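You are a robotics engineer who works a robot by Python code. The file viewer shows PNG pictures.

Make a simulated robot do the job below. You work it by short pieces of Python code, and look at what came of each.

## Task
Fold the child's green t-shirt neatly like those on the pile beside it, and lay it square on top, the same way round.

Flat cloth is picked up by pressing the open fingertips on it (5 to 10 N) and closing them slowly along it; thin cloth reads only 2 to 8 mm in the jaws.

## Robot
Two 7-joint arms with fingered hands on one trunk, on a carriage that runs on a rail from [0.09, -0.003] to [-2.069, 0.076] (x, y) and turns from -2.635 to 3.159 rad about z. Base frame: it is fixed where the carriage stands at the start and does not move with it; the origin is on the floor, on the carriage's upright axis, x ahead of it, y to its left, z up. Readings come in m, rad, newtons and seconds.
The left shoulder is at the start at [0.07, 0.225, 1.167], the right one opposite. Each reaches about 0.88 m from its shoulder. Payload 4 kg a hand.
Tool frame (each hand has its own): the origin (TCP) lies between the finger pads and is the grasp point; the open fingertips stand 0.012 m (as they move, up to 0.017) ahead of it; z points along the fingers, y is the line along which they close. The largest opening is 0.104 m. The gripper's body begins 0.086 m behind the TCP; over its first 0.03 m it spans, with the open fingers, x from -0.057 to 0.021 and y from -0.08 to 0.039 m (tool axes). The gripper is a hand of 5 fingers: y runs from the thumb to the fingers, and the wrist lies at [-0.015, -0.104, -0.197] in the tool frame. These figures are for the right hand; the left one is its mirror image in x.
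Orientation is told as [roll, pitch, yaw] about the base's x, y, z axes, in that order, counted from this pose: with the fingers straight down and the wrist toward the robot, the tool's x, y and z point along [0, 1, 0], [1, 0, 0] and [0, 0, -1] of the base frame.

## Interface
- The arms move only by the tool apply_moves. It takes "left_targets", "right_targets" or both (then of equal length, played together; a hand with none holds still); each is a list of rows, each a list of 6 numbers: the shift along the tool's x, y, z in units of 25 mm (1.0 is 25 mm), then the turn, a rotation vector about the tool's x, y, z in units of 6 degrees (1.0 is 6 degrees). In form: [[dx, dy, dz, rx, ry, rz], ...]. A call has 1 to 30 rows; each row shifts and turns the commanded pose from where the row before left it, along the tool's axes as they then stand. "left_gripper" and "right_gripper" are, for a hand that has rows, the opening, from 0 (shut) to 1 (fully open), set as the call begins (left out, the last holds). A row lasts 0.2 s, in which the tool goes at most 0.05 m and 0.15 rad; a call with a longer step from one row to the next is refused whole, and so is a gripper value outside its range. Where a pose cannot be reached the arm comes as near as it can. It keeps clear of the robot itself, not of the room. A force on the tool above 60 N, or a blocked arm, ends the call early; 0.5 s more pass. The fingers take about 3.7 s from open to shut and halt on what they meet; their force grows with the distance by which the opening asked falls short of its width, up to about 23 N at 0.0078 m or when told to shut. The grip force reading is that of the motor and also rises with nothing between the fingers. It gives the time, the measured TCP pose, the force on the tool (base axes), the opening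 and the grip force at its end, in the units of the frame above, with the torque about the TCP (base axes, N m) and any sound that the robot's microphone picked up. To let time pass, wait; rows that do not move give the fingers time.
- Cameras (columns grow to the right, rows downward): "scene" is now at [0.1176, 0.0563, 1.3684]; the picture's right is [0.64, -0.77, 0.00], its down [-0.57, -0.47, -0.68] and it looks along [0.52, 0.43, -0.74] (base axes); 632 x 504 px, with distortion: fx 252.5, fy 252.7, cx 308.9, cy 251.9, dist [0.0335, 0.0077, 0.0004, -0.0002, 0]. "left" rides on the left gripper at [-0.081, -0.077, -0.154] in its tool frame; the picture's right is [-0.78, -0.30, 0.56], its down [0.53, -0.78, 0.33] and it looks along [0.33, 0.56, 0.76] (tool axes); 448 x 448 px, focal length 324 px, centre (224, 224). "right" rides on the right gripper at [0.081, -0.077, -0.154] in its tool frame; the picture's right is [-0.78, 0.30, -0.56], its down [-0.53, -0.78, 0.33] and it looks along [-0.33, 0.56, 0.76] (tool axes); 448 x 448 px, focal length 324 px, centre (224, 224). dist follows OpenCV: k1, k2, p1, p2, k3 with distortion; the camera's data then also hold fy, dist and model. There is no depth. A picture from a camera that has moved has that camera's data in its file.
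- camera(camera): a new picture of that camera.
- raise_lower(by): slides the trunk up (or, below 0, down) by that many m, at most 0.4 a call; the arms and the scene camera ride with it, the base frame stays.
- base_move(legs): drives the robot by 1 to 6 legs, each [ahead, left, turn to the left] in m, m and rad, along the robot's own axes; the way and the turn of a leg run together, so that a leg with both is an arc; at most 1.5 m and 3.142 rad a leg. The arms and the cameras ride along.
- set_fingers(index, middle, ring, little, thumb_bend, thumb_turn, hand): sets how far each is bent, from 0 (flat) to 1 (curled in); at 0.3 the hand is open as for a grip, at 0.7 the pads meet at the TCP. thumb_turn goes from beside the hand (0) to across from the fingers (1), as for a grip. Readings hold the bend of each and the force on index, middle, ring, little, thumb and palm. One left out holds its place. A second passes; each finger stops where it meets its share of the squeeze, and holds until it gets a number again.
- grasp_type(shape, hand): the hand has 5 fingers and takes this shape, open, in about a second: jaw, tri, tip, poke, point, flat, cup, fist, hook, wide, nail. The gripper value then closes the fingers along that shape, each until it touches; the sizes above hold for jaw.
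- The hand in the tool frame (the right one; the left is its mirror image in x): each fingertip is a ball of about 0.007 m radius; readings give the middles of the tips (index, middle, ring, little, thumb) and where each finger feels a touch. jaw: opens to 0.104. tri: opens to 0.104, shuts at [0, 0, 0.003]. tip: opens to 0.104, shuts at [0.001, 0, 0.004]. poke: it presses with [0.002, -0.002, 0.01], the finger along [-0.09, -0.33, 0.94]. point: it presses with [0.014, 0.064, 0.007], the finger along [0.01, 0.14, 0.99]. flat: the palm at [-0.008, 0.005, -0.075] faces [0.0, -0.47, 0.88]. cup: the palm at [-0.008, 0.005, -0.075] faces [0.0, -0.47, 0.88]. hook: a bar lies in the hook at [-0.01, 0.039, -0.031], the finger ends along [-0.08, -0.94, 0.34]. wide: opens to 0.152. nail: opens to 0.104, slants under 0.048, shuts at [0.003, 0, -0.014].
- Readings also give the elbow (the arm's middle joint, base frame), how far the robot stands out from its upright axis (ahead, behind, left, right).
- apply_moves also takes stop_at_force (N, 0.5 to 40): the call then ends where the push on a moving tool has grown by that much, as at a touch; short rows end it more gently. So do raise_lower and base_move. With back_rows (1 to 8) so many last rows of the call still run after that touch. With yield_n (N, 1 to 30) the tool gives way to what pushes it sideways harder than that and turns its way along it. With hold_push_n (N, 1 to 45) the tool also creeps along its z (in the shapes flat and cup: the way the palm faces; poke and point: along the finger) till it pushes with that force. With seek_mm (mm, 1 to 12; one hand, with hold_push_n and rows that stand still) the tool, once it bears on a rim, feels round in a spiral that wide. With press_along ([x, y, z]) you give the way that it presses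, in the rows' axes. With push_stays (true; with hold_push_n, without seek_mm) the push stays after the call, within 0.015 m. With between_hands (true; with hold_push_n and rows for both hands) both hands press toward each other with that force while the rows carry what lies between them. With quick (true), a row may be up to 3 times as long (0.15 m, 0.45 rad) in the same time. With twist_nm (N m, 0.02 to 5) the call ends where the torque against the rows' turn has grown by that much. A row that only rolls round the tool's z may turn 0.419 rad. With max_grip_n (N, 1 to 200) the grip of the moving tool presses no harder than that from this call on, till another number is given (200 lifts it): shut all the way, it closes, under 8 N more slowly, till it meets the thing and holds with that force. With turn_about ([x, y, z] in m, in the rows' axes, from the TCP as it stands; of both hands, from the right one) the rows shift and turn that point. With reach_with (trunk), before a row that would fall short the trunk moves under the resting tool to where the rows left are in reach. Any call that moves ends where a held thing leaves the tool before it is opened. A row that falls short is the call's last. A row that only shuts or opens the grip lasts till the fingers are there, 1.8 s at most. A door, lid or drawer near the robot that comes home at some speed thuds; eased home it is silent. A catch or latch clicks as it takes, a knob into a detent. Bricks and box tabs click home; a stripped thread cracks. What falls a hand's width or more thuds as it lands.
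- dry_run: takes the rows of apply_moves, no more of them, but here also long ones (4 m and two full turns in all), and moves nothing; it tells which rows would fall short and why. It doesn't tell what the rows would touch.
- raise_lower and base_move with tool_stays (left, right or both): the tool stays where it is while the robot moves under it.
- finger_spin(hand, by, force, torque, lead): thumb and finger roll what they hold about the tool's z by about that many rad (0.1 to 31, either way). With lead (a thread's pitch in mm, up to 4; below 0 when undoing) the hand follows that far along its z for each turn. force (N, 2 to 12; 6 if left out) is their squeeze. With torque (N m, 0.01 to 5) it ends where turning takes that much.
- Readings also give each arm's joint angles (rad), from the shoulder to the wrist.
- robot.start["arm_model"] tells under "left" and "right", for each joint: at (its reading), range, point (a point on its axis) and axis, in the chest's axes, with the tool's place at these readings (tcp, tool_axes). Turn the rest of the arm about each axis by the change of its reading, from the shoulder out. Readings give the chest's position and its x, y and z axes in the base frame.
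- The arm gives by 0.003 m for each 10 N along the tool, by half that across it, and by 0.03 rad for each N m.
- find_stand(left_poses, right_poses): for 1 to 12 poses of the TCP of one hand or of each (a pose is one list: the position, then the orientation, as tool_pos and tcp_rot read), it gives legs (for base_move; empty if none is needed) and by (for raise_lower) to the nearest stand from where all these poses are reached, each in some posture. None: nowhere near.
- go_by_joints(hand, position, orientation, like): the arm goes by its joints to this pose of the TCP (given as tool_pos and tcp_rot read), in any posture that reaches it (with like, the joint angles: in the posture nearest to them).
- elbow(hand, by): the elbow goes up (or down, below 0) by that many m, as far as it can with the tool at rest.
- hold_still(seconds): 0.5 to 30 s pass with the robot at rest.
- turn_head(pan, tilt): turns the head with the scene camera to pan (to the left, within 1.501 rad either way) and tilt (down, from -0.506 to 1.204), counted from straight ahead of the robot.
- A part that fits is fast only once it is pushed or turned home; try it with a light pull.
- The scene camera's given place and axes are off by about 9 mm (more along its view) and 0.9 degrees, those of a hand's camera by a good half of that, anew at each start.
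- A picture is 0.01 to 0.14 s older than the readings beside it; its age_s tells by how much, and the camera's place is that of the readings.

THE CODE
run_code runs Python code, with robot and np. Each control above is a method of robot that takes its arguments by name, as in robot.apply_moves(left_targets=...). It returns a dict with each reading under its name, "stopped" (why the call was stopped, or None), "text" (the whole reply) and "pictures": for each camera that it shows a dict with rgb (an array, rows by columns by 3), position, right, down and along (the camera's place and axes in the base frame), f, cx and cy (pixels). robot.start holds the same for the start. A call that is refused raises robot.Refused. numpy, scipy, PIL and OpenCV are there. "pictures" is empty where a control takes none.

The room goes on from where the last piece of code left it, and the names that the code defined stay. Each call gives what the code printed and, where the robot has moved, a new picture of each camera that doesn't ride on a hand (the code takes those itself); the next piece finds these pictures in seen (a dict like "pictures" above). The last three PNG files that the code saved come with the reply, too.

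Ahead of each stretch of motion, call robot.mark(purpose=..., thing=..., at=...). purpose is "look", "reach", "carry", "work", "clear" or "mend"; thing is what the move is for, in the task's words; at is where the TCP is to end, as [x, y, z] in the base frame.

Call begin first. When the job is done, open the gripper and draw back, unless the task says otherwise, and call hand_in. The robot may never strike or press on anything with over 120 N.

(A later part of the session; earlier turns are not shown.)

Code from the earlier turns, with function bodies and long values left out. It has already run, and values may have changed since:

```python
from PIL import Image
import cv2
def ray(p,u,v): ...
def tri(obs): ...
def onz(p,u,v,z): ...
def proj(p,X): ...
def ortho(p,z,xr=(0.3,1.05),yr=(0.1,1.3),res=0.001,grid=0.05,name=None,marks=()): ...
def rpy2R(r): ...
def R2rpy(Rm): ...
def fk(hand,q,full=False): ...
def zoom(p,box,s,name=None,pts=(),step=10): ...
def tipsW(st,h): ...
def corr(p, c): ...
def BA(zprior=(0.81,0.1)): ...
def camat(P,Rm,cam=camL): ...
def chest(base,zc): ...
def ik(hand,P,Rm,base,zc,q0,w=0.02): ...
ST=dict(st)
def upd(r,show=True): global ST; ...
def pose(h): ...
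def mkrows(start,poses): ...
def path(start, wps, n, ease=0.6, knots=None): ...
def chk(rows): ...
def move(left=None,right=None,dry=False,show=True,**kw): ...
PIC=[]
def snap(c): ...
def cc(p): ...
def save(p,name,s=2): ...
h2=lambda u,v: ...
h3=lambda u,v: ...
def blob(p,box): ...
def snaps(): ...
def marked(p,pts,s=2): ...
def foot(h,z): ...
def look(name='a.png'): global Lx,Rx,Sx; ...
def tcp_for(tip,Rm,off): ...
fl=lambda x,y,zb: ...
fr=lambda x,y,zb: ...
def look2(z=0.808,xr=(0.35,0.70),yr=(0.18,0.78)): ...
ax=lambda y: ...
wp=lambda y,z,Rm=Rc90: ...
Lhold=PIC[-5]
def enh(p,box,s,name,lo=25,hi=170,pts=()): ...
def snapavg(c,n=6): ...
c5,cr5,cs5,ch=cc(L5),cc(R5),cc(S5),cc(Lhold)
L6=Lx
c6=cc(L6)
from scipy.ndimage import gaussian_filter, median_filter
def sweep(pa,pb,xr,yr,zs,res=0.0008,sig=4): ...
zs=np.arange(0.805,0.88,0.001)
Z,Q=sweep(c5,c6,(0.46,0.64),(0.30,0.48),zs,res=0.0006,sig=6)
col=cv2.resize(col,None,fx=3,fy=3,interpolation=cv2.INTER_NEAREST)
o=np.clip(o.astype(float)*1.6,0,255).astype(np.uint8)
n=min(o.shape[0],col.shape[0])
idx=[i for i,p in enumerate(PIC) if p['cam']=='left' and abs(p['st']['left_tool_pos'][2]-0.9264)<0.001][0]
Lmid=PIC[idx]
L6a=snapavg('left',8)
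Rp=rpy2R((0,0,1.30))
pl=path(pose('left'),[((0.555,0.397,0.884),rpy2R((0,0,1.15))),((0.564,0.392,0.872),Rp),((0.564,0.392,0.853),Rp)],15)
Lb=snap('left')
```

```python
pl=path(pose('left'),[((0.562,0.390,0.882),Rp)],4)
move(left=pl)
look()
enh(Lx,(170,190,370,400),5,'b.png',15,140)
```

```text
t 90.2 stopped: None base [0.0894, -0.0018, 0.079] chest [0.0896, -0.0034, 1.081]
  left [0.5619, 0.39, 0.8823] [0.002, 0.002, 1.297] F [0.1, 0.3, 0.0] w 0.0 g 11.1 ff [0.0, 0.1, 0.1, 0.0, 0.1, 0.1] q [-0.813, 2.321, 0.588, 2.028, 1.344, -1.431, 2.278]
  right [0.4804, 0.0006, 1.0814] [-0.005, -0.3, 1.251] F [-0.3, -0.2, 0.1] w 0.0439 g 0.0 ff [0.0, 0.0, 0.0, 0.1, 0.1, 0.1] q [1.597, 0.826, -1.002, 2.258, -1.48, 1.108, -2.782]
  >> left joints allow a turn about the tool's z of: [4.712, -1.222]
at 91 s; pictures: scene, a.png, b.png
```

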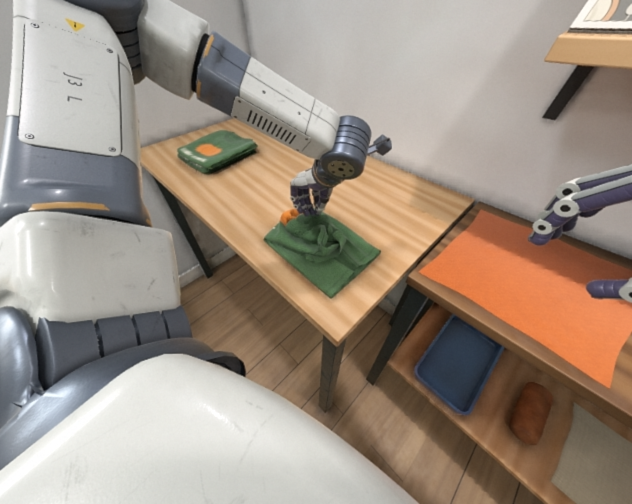

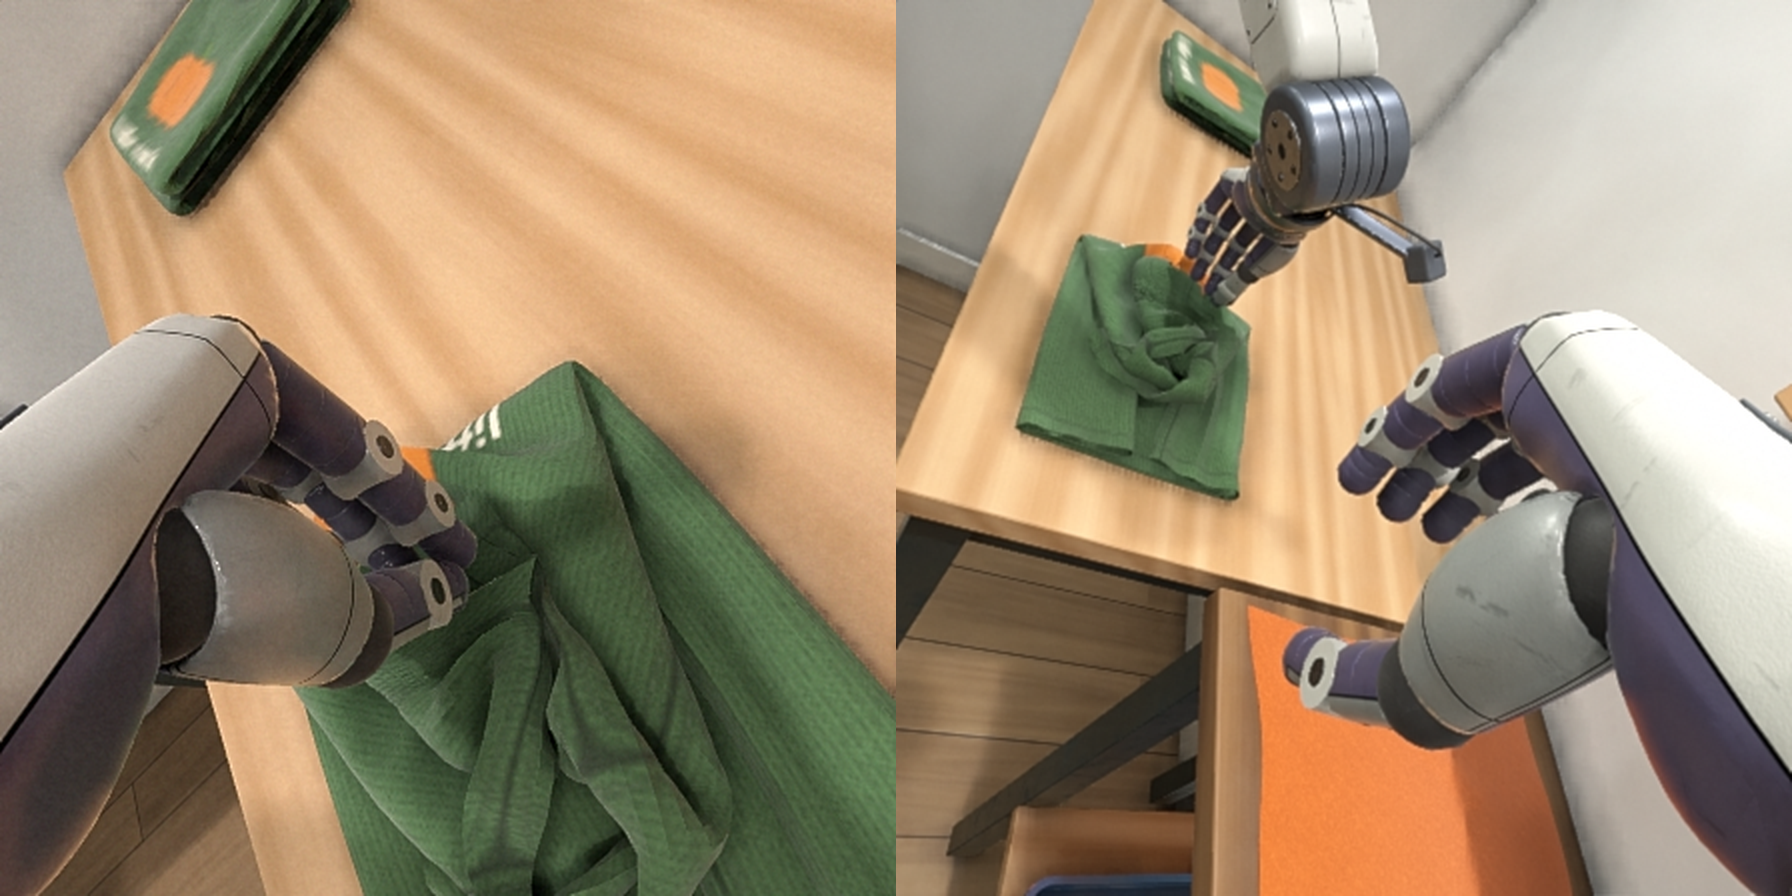

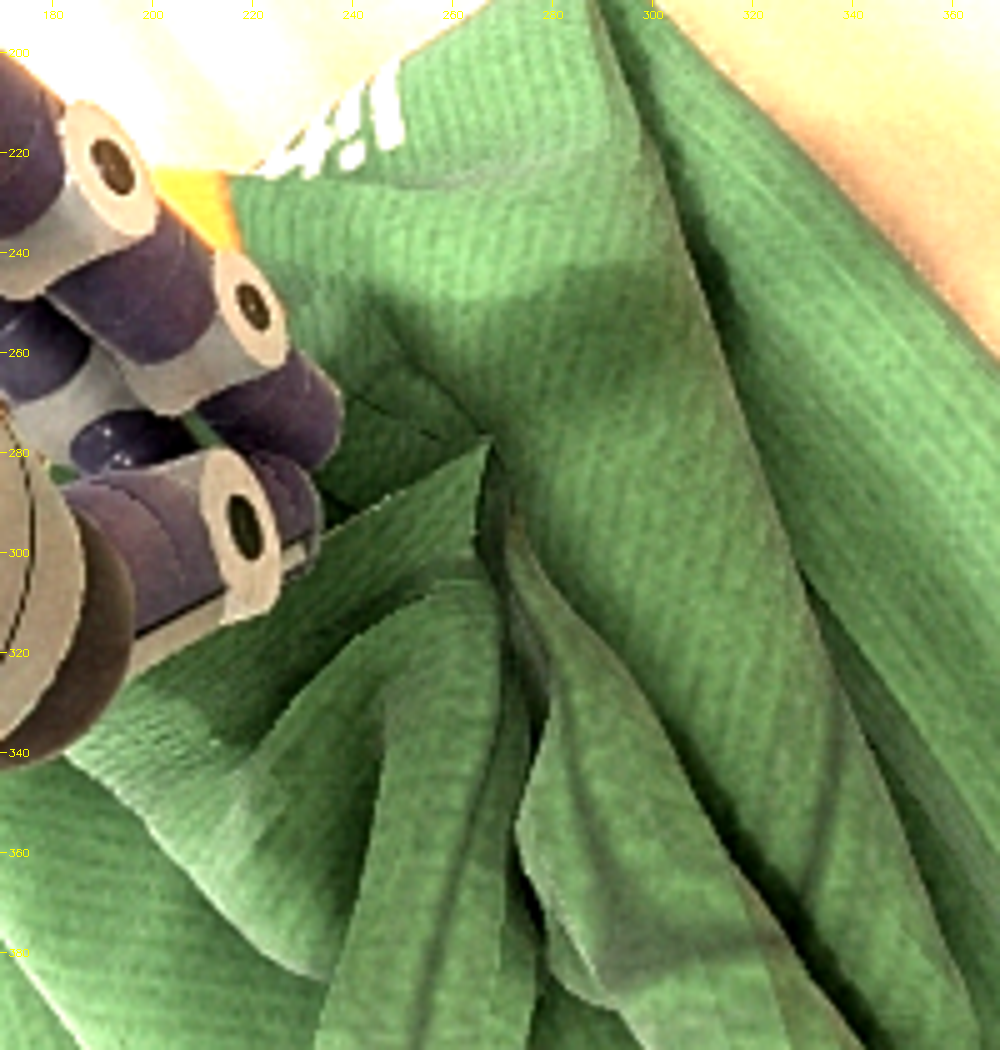

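```python
L7=snapavg('left',5);R7=snapavg('right',5);S7=snapavg('scene',5)
Rq=rpy2R((0,0,-0.35))
pl=path(pose('left'),[((0.548,0.375,0.892),rpy2R((0,0,0.5))),((0.535,0.356,0.888),Rq)],16)
r=move(left=pl,dry=True)
robot.mark(purpose='mend',thing='green t-shirt: take the near shoulder to open the fold again',at=[0.535,0.352,0.845])
move(left=pl,left_gripper=0.3)
L8=snapavg('left',5)
enh(L7,(170,200,380,448),5,'a.png',15,140);enh(L8,(150,150,400,400),5,'b.png',15,140)
```

```text
[(np.float64(0.0036), np.float64(0.138))]
every row is in reach
left fingertips at the last pose, as now bent (base frame): [[0.538, 0.349, 0.884], [0.542, 0.365, 0.884], [0.547, 0.381, 0.888], [0.554, 0.394, 0.901], [0.532, 0.358, 0.886]]
t 94.5 stopped: None base [0.0894, -0.0018, 0.079] chest [0.0895, -0.0032, 1.0813]
  left [0.5354, 0.3563, 0.8874] [0.0, -0.002, -0.346] F [0.0, 0.1, -0.1] w 0.0293 g 0.0 ff [0.0, 0.1, 0.0, 0.0, 0.0, 0.1] q [-0.426, 1.787, 0.323, 2.152, 1.473, -0.747, 0.335]
  right [0.4803, 0.0008, 1.0814] [-0.005, -0.3, 1.253] F [-0.3, -0.2, 0.2] w 0.0439 g 0.1 ff [0.1, 0.0, 0.1, 0.0, 0.0, 0.0] q [1.597, 0.826, -1.004, 2.26, -1.48, 1.108, -2.782]
  >> left joints allow a turn about the tool's z of: [3.316, -2.618]
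at 94 s; pictures: scene, a.png, b.png
```

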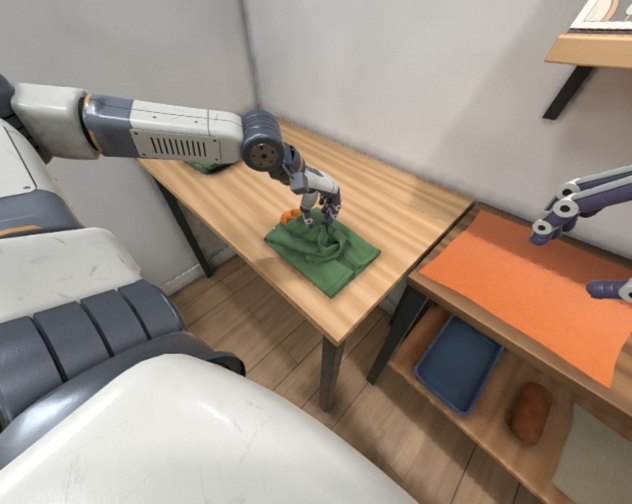

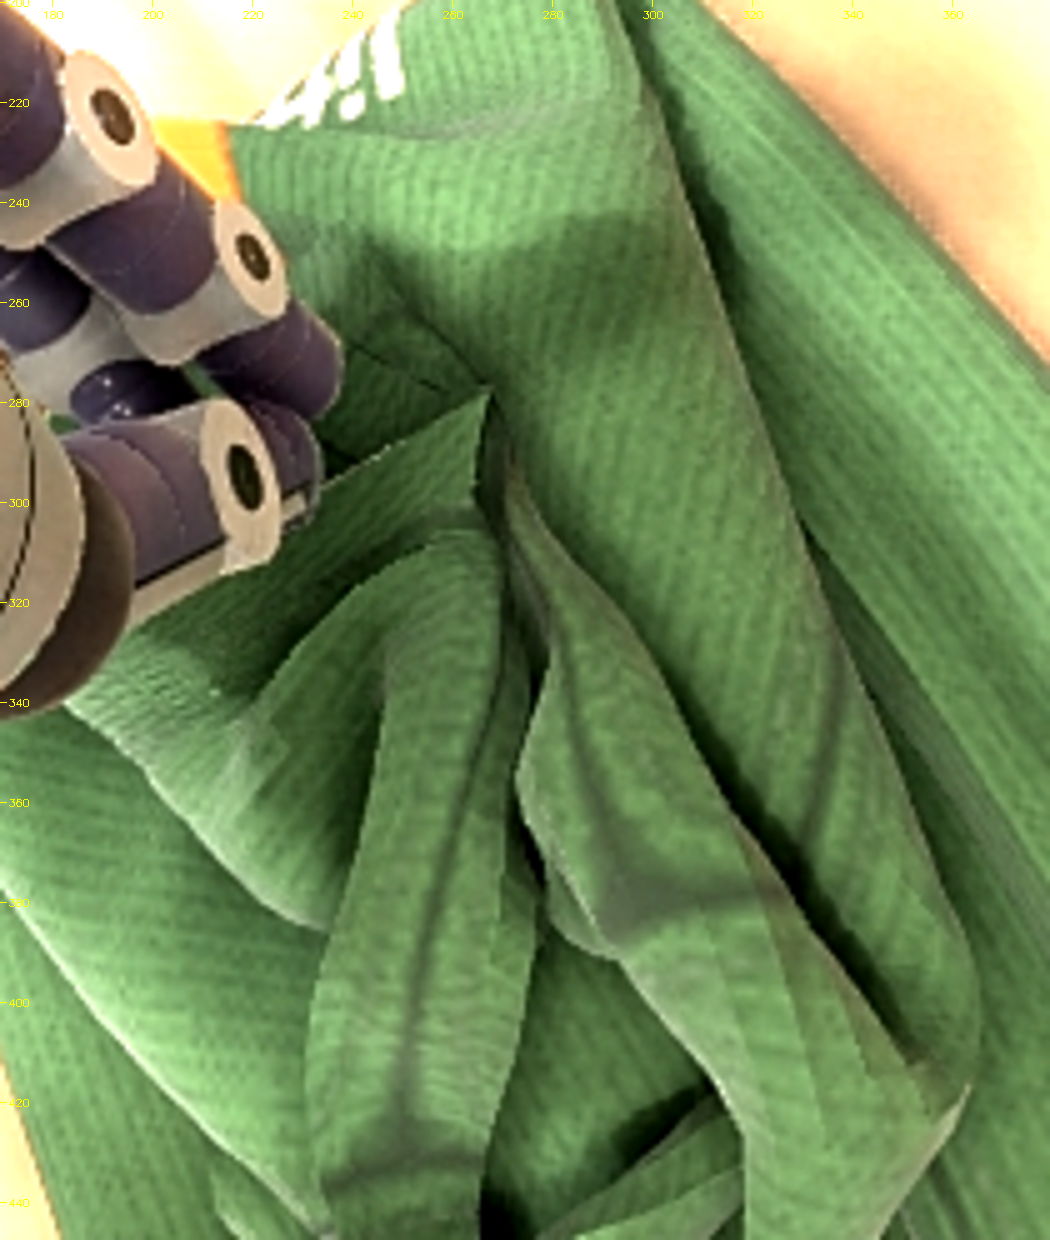

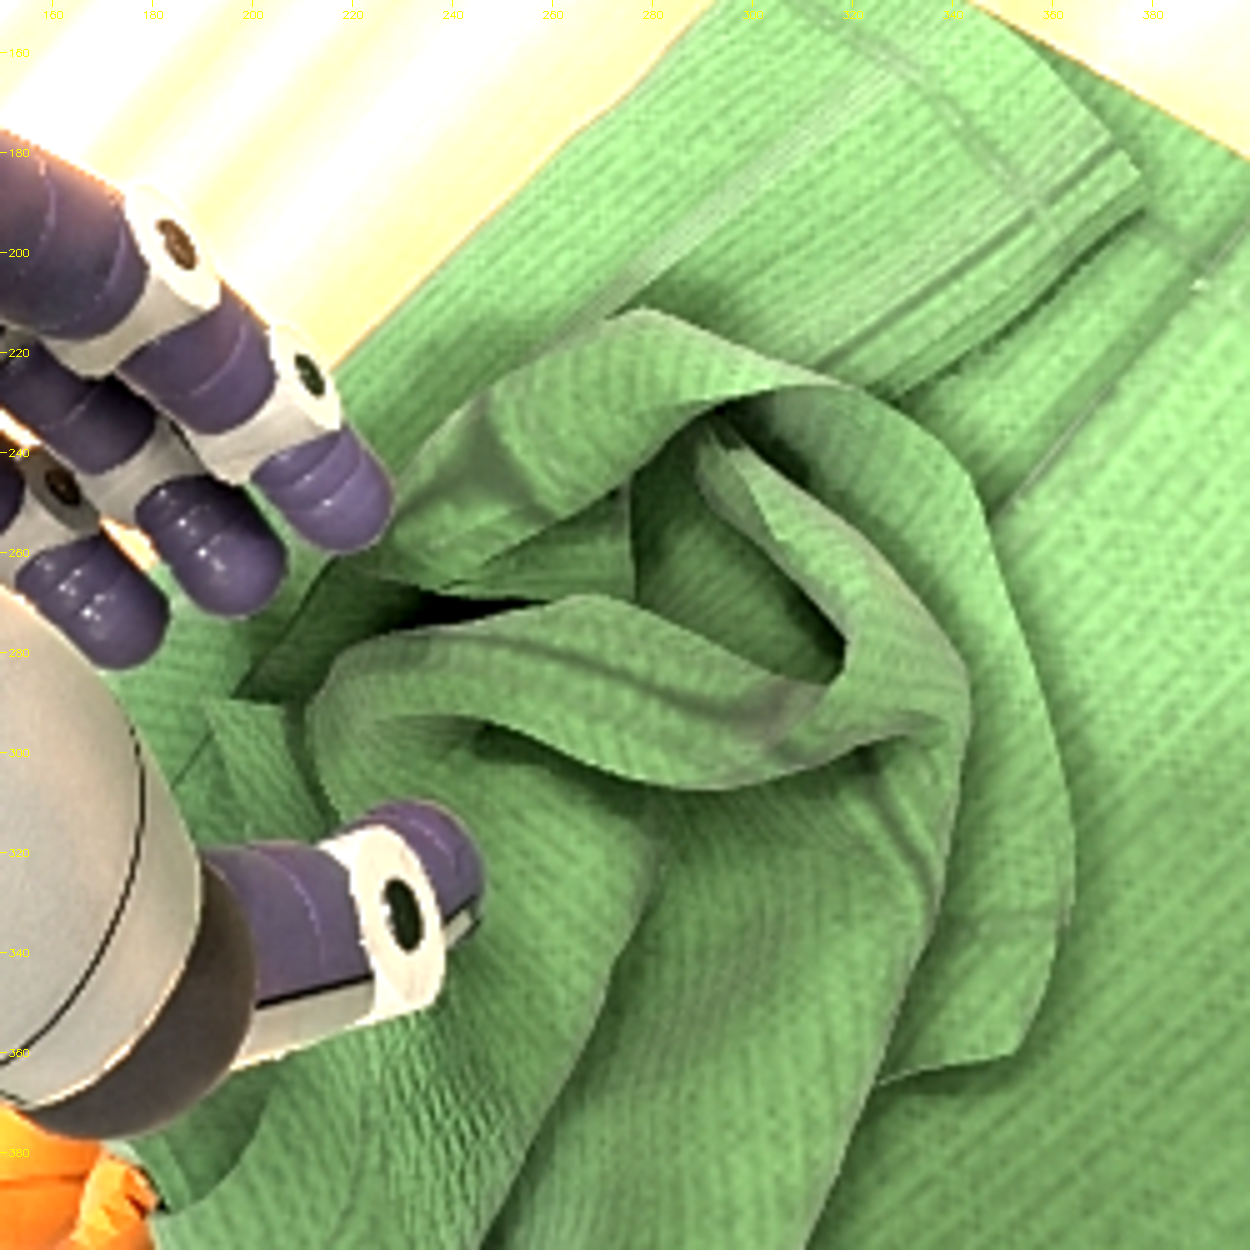

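```python
c7,c8=cc(L7),cc(L8)
for nm,a,b in [('near T',(251,430),(303,293)),('far T',(293,380),(246,238)),('T1',(267,278),(191,290)),('peak',(277,385),(268,269)),('A',(264,300),(210,291)),('far v',(292,391),(277,269)),('C',(235,385),(280,310))]:
    X,e=tri([(c7,*a),(c8,*b)]);print(nm,X,np.round(e,4))
zs=np.arange(0.805,0.875,0.001)
def depthfig(pa,pb,xr,yr,zref,name,sig=5):
    Z,Q=sweep(pa,pb,xr,yr,zs,res=0.0006,sig=sig)
    col=cv2.applyColorMap(((Z-0.805)/0.07*255).astype(np.uint8),cv2.COLORMAP_JET)[...,::-1].copy();col[Q<0.6]//=4
    col=cv2.resize(col,None,fx=3,fy=3,interpolation=cv2.INTER_NEAREST)
    for i in range(8,Z.shape[0],16):
        for j in range(8,Z.shape[1],16):
            if Q[i,j]>0.6: cv2.putText(col,str(int(round((Z[i,j]-0.8)*1000))),(j*3-8,i*3+4),0,0.45,(255,255,255),1)
    o=ortho(pb,zref,xr,yr,0.0002,grid=0.02);o=np.clip(o.astype(float)*1.6,0,255).astype(np.uint8)
    n=min(o.shape[0],col.shape[0]);Image.fromarray(np.hstack([col[:n],o[:n]])).save(name)
depthfig(cc(L6a),c8,(0.46,0.62),(0.26,0.42),0.845,'a.png')
depthfig(c8,c7,(0.46,0.62),(0.26,0.42),0.845,'b.png')
```

```text
near T [0.5142 0.3312 0.841 ] [0.0005 0.0005]
far T [0.5597 0.3303 0.8619] [0.0017 0.0017]
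T1 [0.5788 0.3895 0.8452] [0.0007 0.0007]
peak [0.5431 0.3377 0.8423] [0.0021 0.0021]
A [0.5675 0.3802 0.8422] [0.0019 0.0019]
far v [0.5441 0.3338 0.8302] [0.0009 0.0009]
C [0.519  0.3528 0.8399] [0.0037 0.0037]
at 94 s; pictures: a.png, b.png
```

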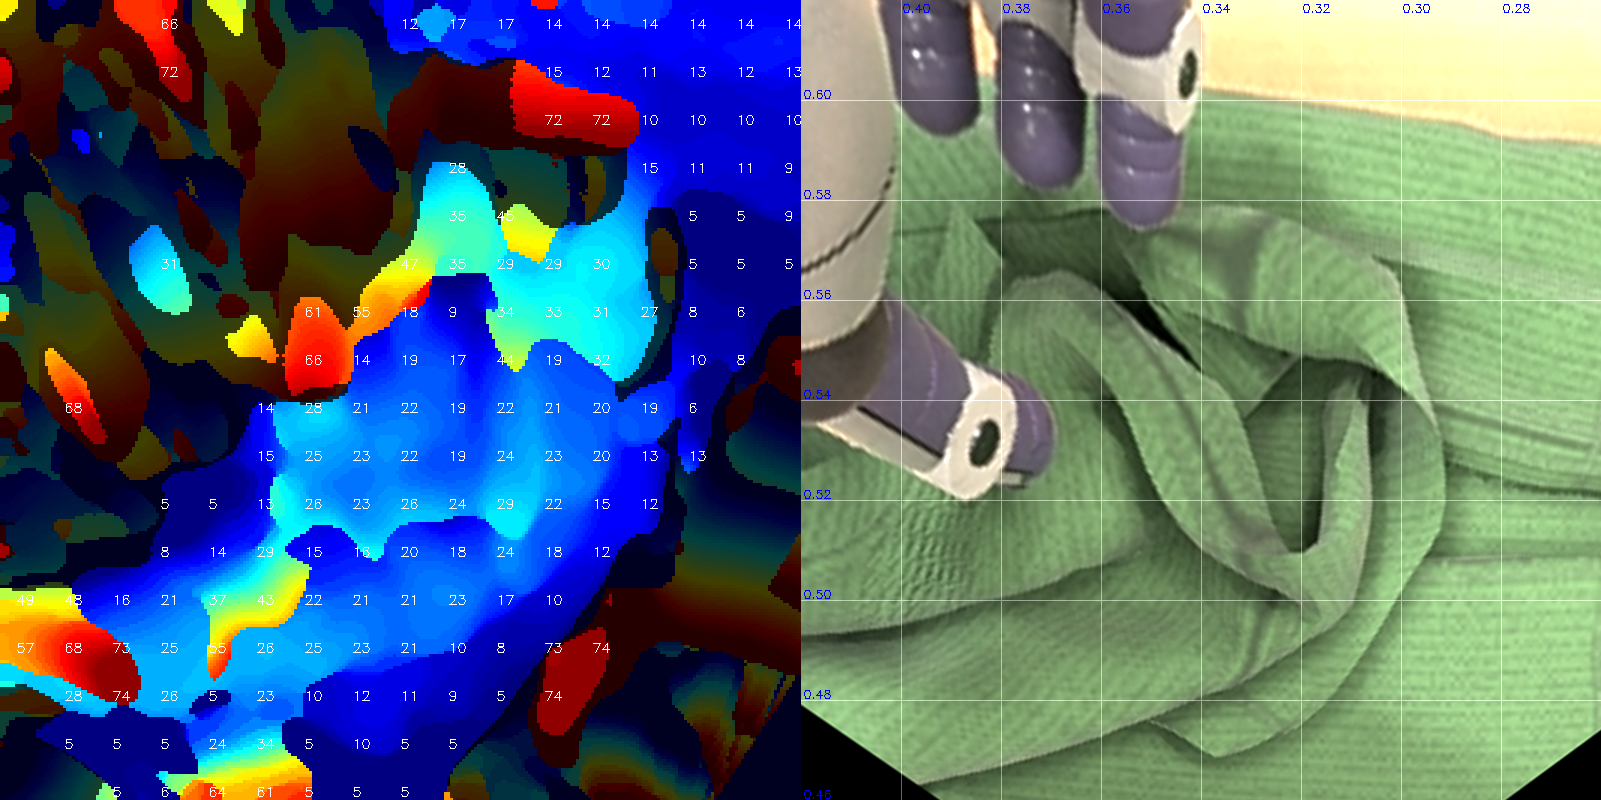

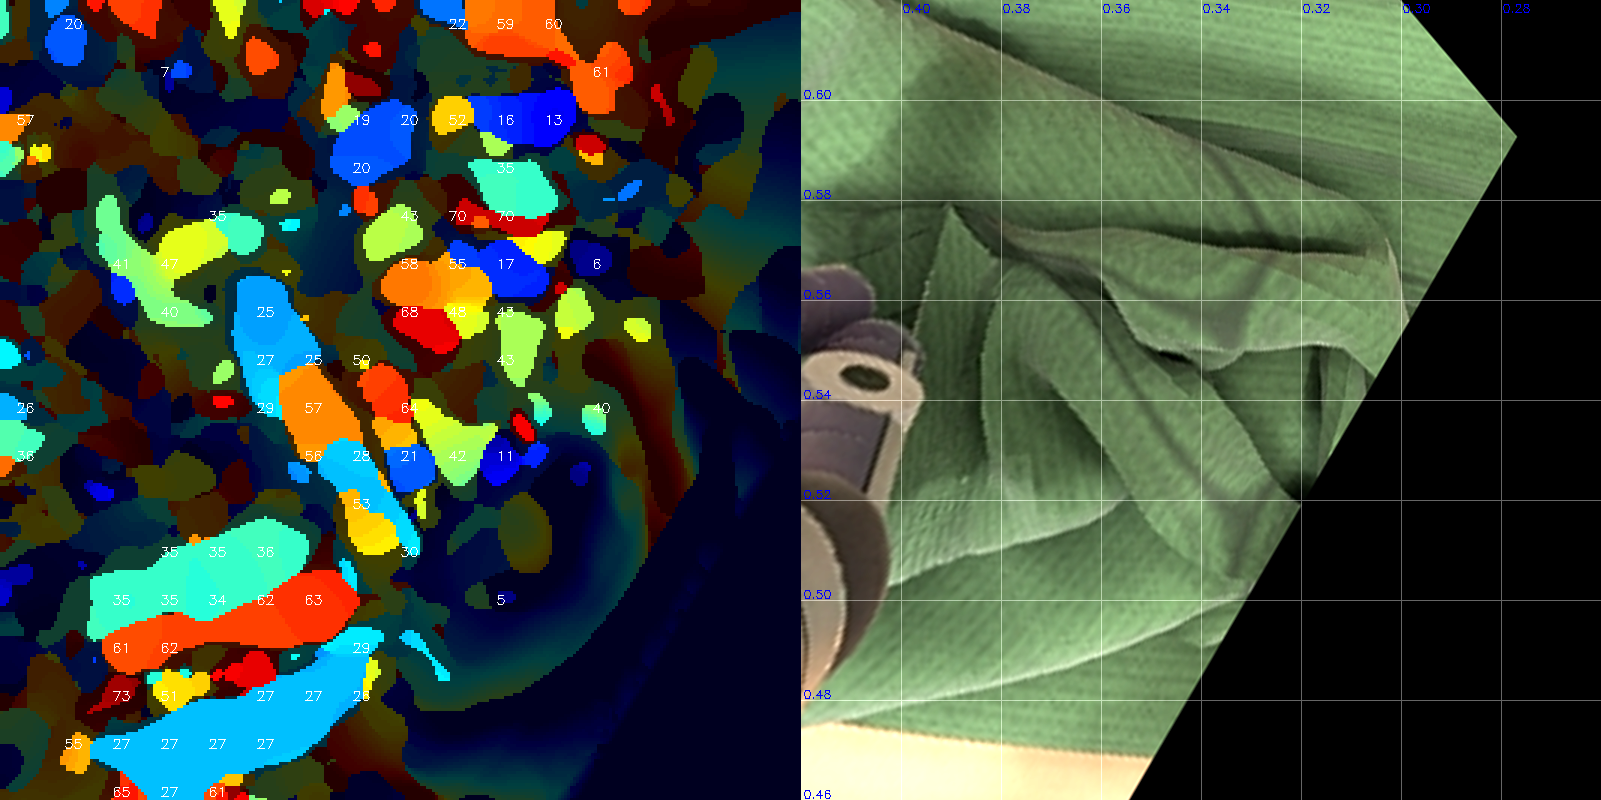

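```python
r=upd(robot.grasp_type(shape='tip',hand='left'))
print(ST['left_fingertips'],ST['left_bend'])
save(snap('left'),'a.png')
```

```text
t 95.4 stopped: None base [0.0894, -0.0018, 0.079] chest [0.0896, -0.0033, 1.0813]
  left [0.5353, 0.3561, 0.8874] [0.0, -0.002, -0.344] F [0.0, 0.1, 0.2] w 0.0994 g 0.0 ff [0.0, 0.1, 0.1, 0.1, 0.0, 0.0] q [-0.426, 1.787, 0.323, 2.152, 1.473, -0.749, 0.337]
  right [0.4803, 0.0008, 1.0814] [-0.005, -0.3, 1.253] F [-0.4, -0.3, 0.2] w 0.0439 g 0.1 ff [0.0, 0.1, 0.1, 0.0, 0.1, 0.0] q [1.597, 0.826, -1.004, 2.26, -1.48, 1.108, -2.782]
[[-0.0001, 0.0584, 0.0012], [0.0085, -0.0039, -0.0421], [0.0245, -0.0075, -0.0504], [0.0361, -0.0087, -0.0576], [0.0006, -0.0596, 0.0015]] [0.3, 0.9, 0.92, 0.94, 0.33, 0.98]
at 95 s; pictures: scene, a.png
```

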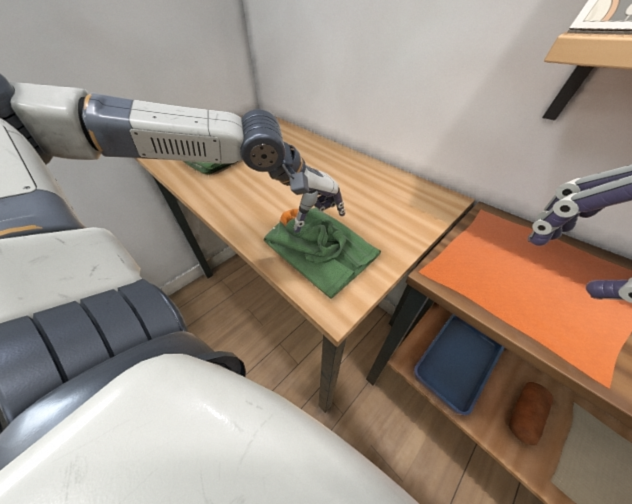

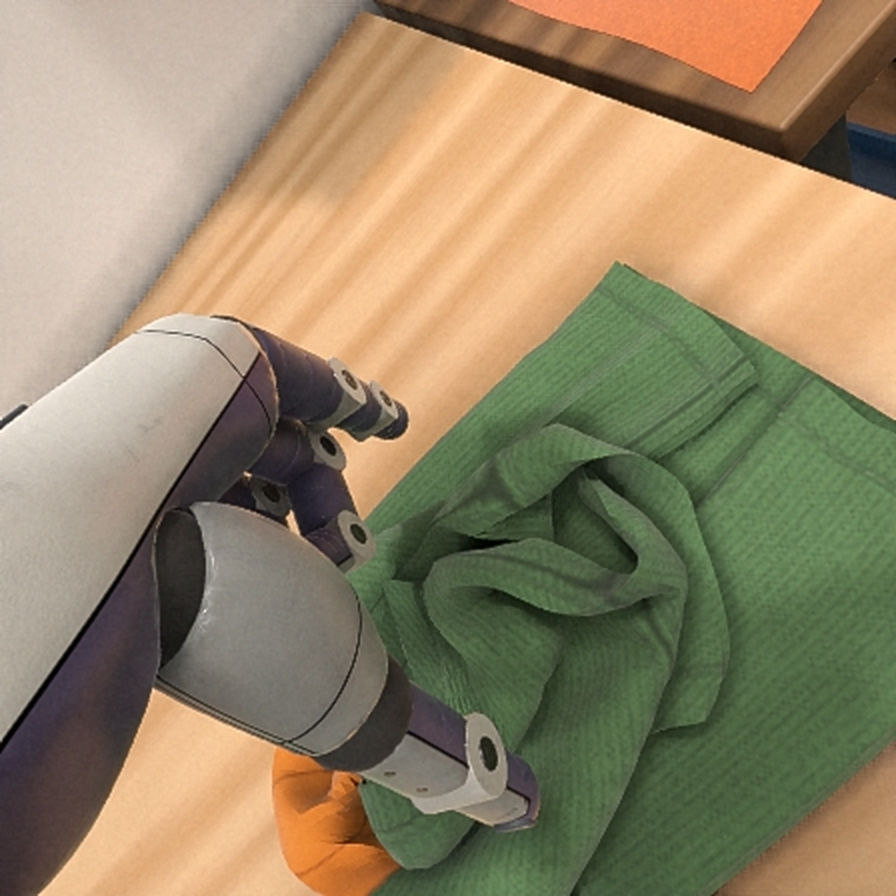

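```python
Rt=rpy2R((0,0.18,-0.85))
A0=np.array([0.5235,0.342,0.8455])
pl=path(pose('left'),[((0.528,0.346,0.882),rpy2R((0,0.12,-0.72))),(A0+[0.001,-0.001,0.03],Rt)],13)+path((A0+[0.001,-0.001,0.03],Rt),[(A0,Rt)],6)
r=move(left=pl,dry=True)
if 'every row is in reach' in r['text']:
    move(left=pl,left_gripper=0.28)
    print(tipsW(ST,'left')[[0,4]])
    look()
    enh(Lx,(140,180,370,420),5,'b.png',15,140)
```

```text
[(np.float64(0.0065), np.float64(0.055))]
every row is in reach
left fingertips at the last pose, as now bent (base frame): [[0.56, 0.299, 0.833], [0.532, 0.345, 0.888], [0.544, 0.357, 0.897], [0.551, 0.365, 0.904], [0.485, 0.386, 0.854]]
t 99.6 stopped: None base [0.0894, -0.0018, 0.079] chest [0.0896, -0.0032, 1.0813]
  left [0.5235, 0.3417, 0.8461] [0.002, 0.178, -0.854] F [0.1, -0.1, -0.1] w 0.0282 g 0.1 ff [0.0, 0.0, 0.1, 0.0, 0.0, 0.0] q [-0.721, 1.979, 0.464, 2.002, 1.934, -0.742, -0.415]
  right [0.4803, 0.0008, 1.0814] [-0.005, -0.3, 1.253] F [-0.3, -0.3, 0.1] w 0.0439 g 0.1 ff [0.0, 0.0, 0.0, 0.1, 0.0, 0.0] q [1.597, 0.826, -1.004, 2.26, -1.48, 1.108, -2.782]
  >> left joints allow a turn about the tool's z of: [2.443, -2.967]
[[0.5374 0.3257 0.8384]
 [0.5074 0.3589 0.8469]]
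at 100 s; pictures: scene, a.png, b.png
```

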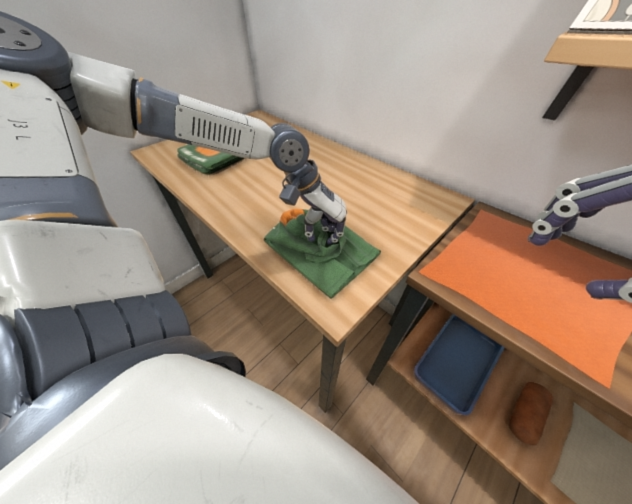

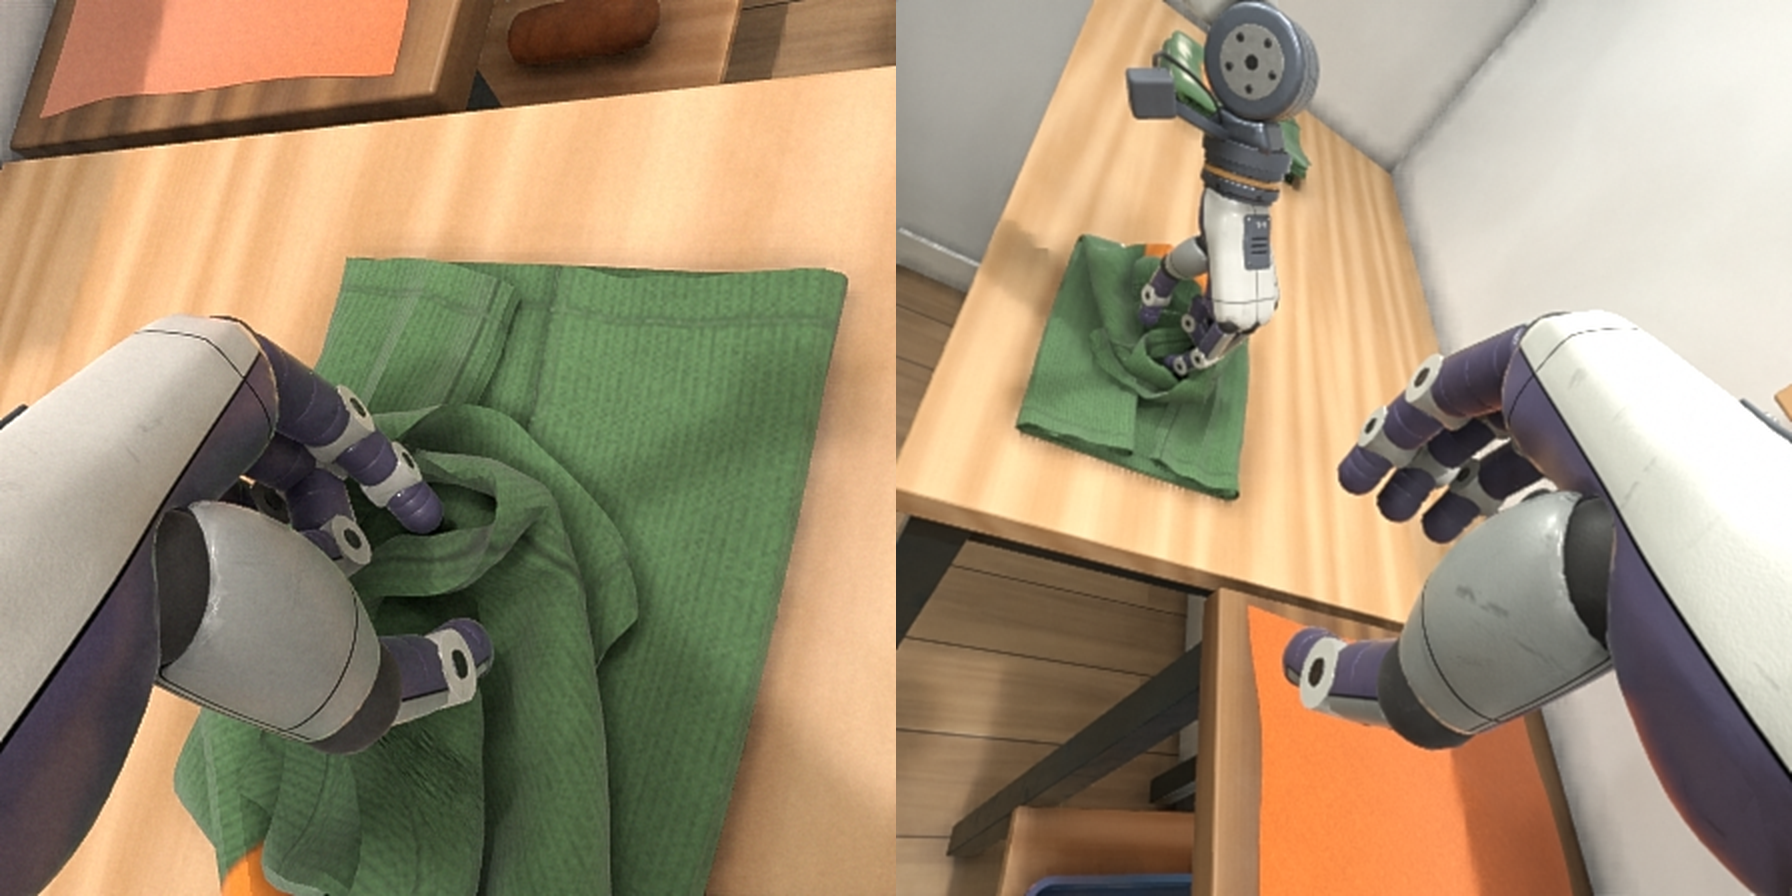

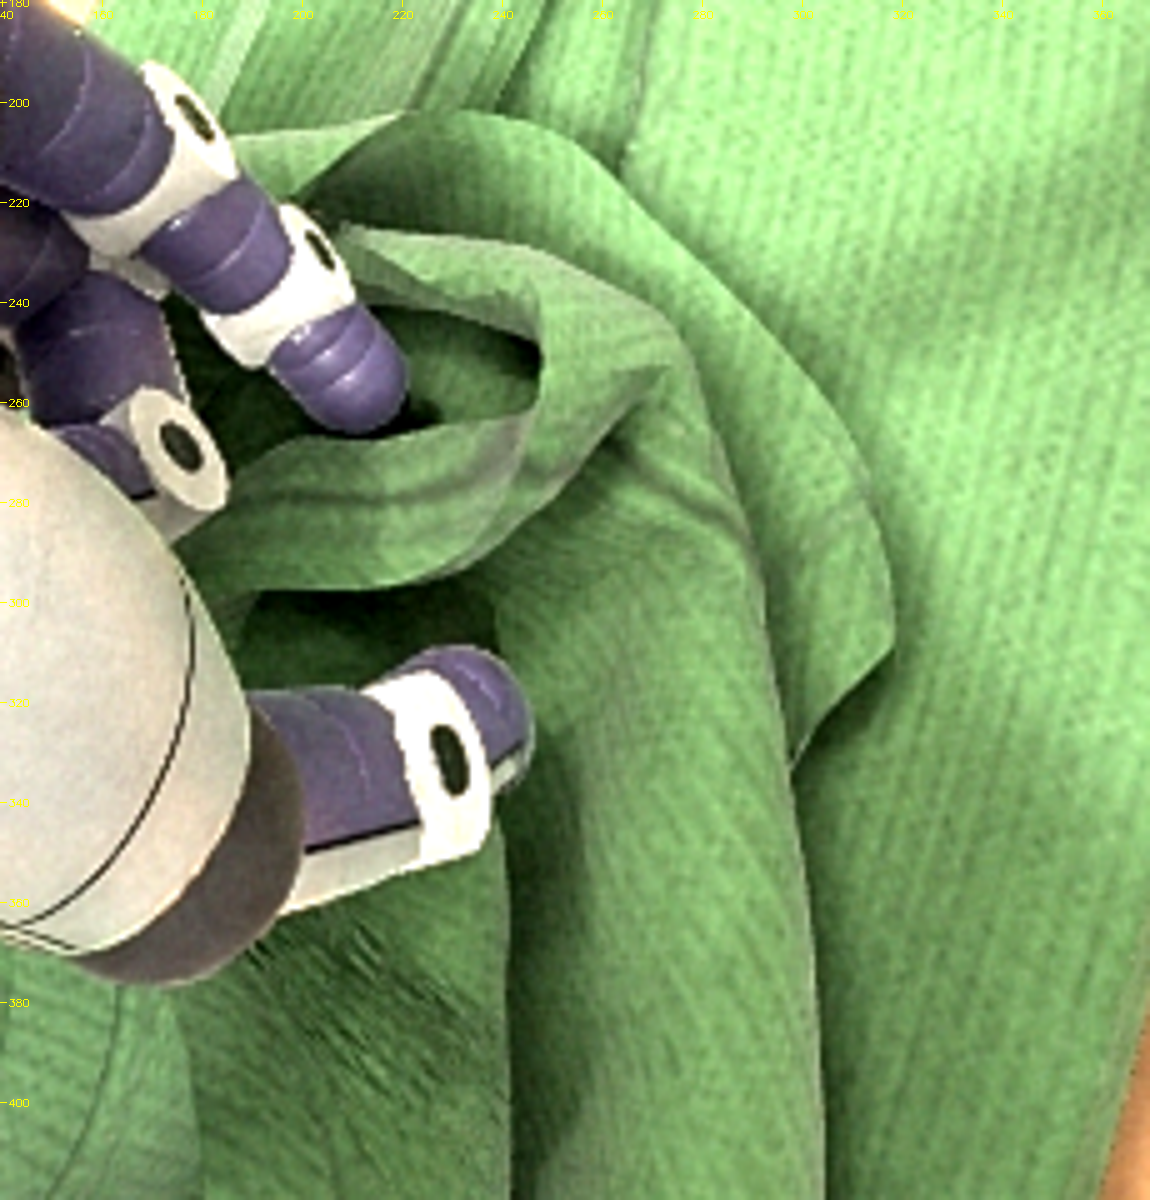

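```python
Rt2=rpy2R((0,0.15,-0.72))
pl=path(pose('left'),[((0.529,0.351,0.845),Rt),((0.541,0.361,0.8455),rpy2R((0,0.17,-0.8))),((0.552,0.369,0.846),Rt2)],10)
move(left=pl,left_gripper=0.2)
print(tipsW(ST,'left')[[0,4]])
look()
enh(Lx,(140,180,370,420),5,'b.png',15,140)
```

```text
t 102.0 stopped: None base [0.0894, -0.0018, 0.079] chest [0.0895, -0.0034, 1.0813]
  left [0.5521, 0.3692, 0.8462] [-0.003, 0.152, -0.722] F [0.0, 0.1, 0.5] w 0.0116 g 1.9 ff [0.0, 0.0, 0.1, 0.1, 0.0, 0.1] q [-0.752, 1.984, 0.475, 1.894, 1.97, -0.712, -0.391]
  right [0.4803, 0.0007, 1.0814] [-0.005, -0.3, 1.253] F [-0.2, -0.2, 0.3] w 0.0439 g 0.0 ff [0.0, 0.1, 0.0, 0.0, 0.1, 0.1] q [1.597, 0.826, -1.004, 2.26, -1.48, 1.108, -2.782]
  >> left joints allow a turn about the tool's z of: [2.094, -2.967]
[[0.5601 0.3608 0.8402]
 [0.5414 0.3786 0.8446]]
at 102 s; pictures: scene, a.png, b.png
```

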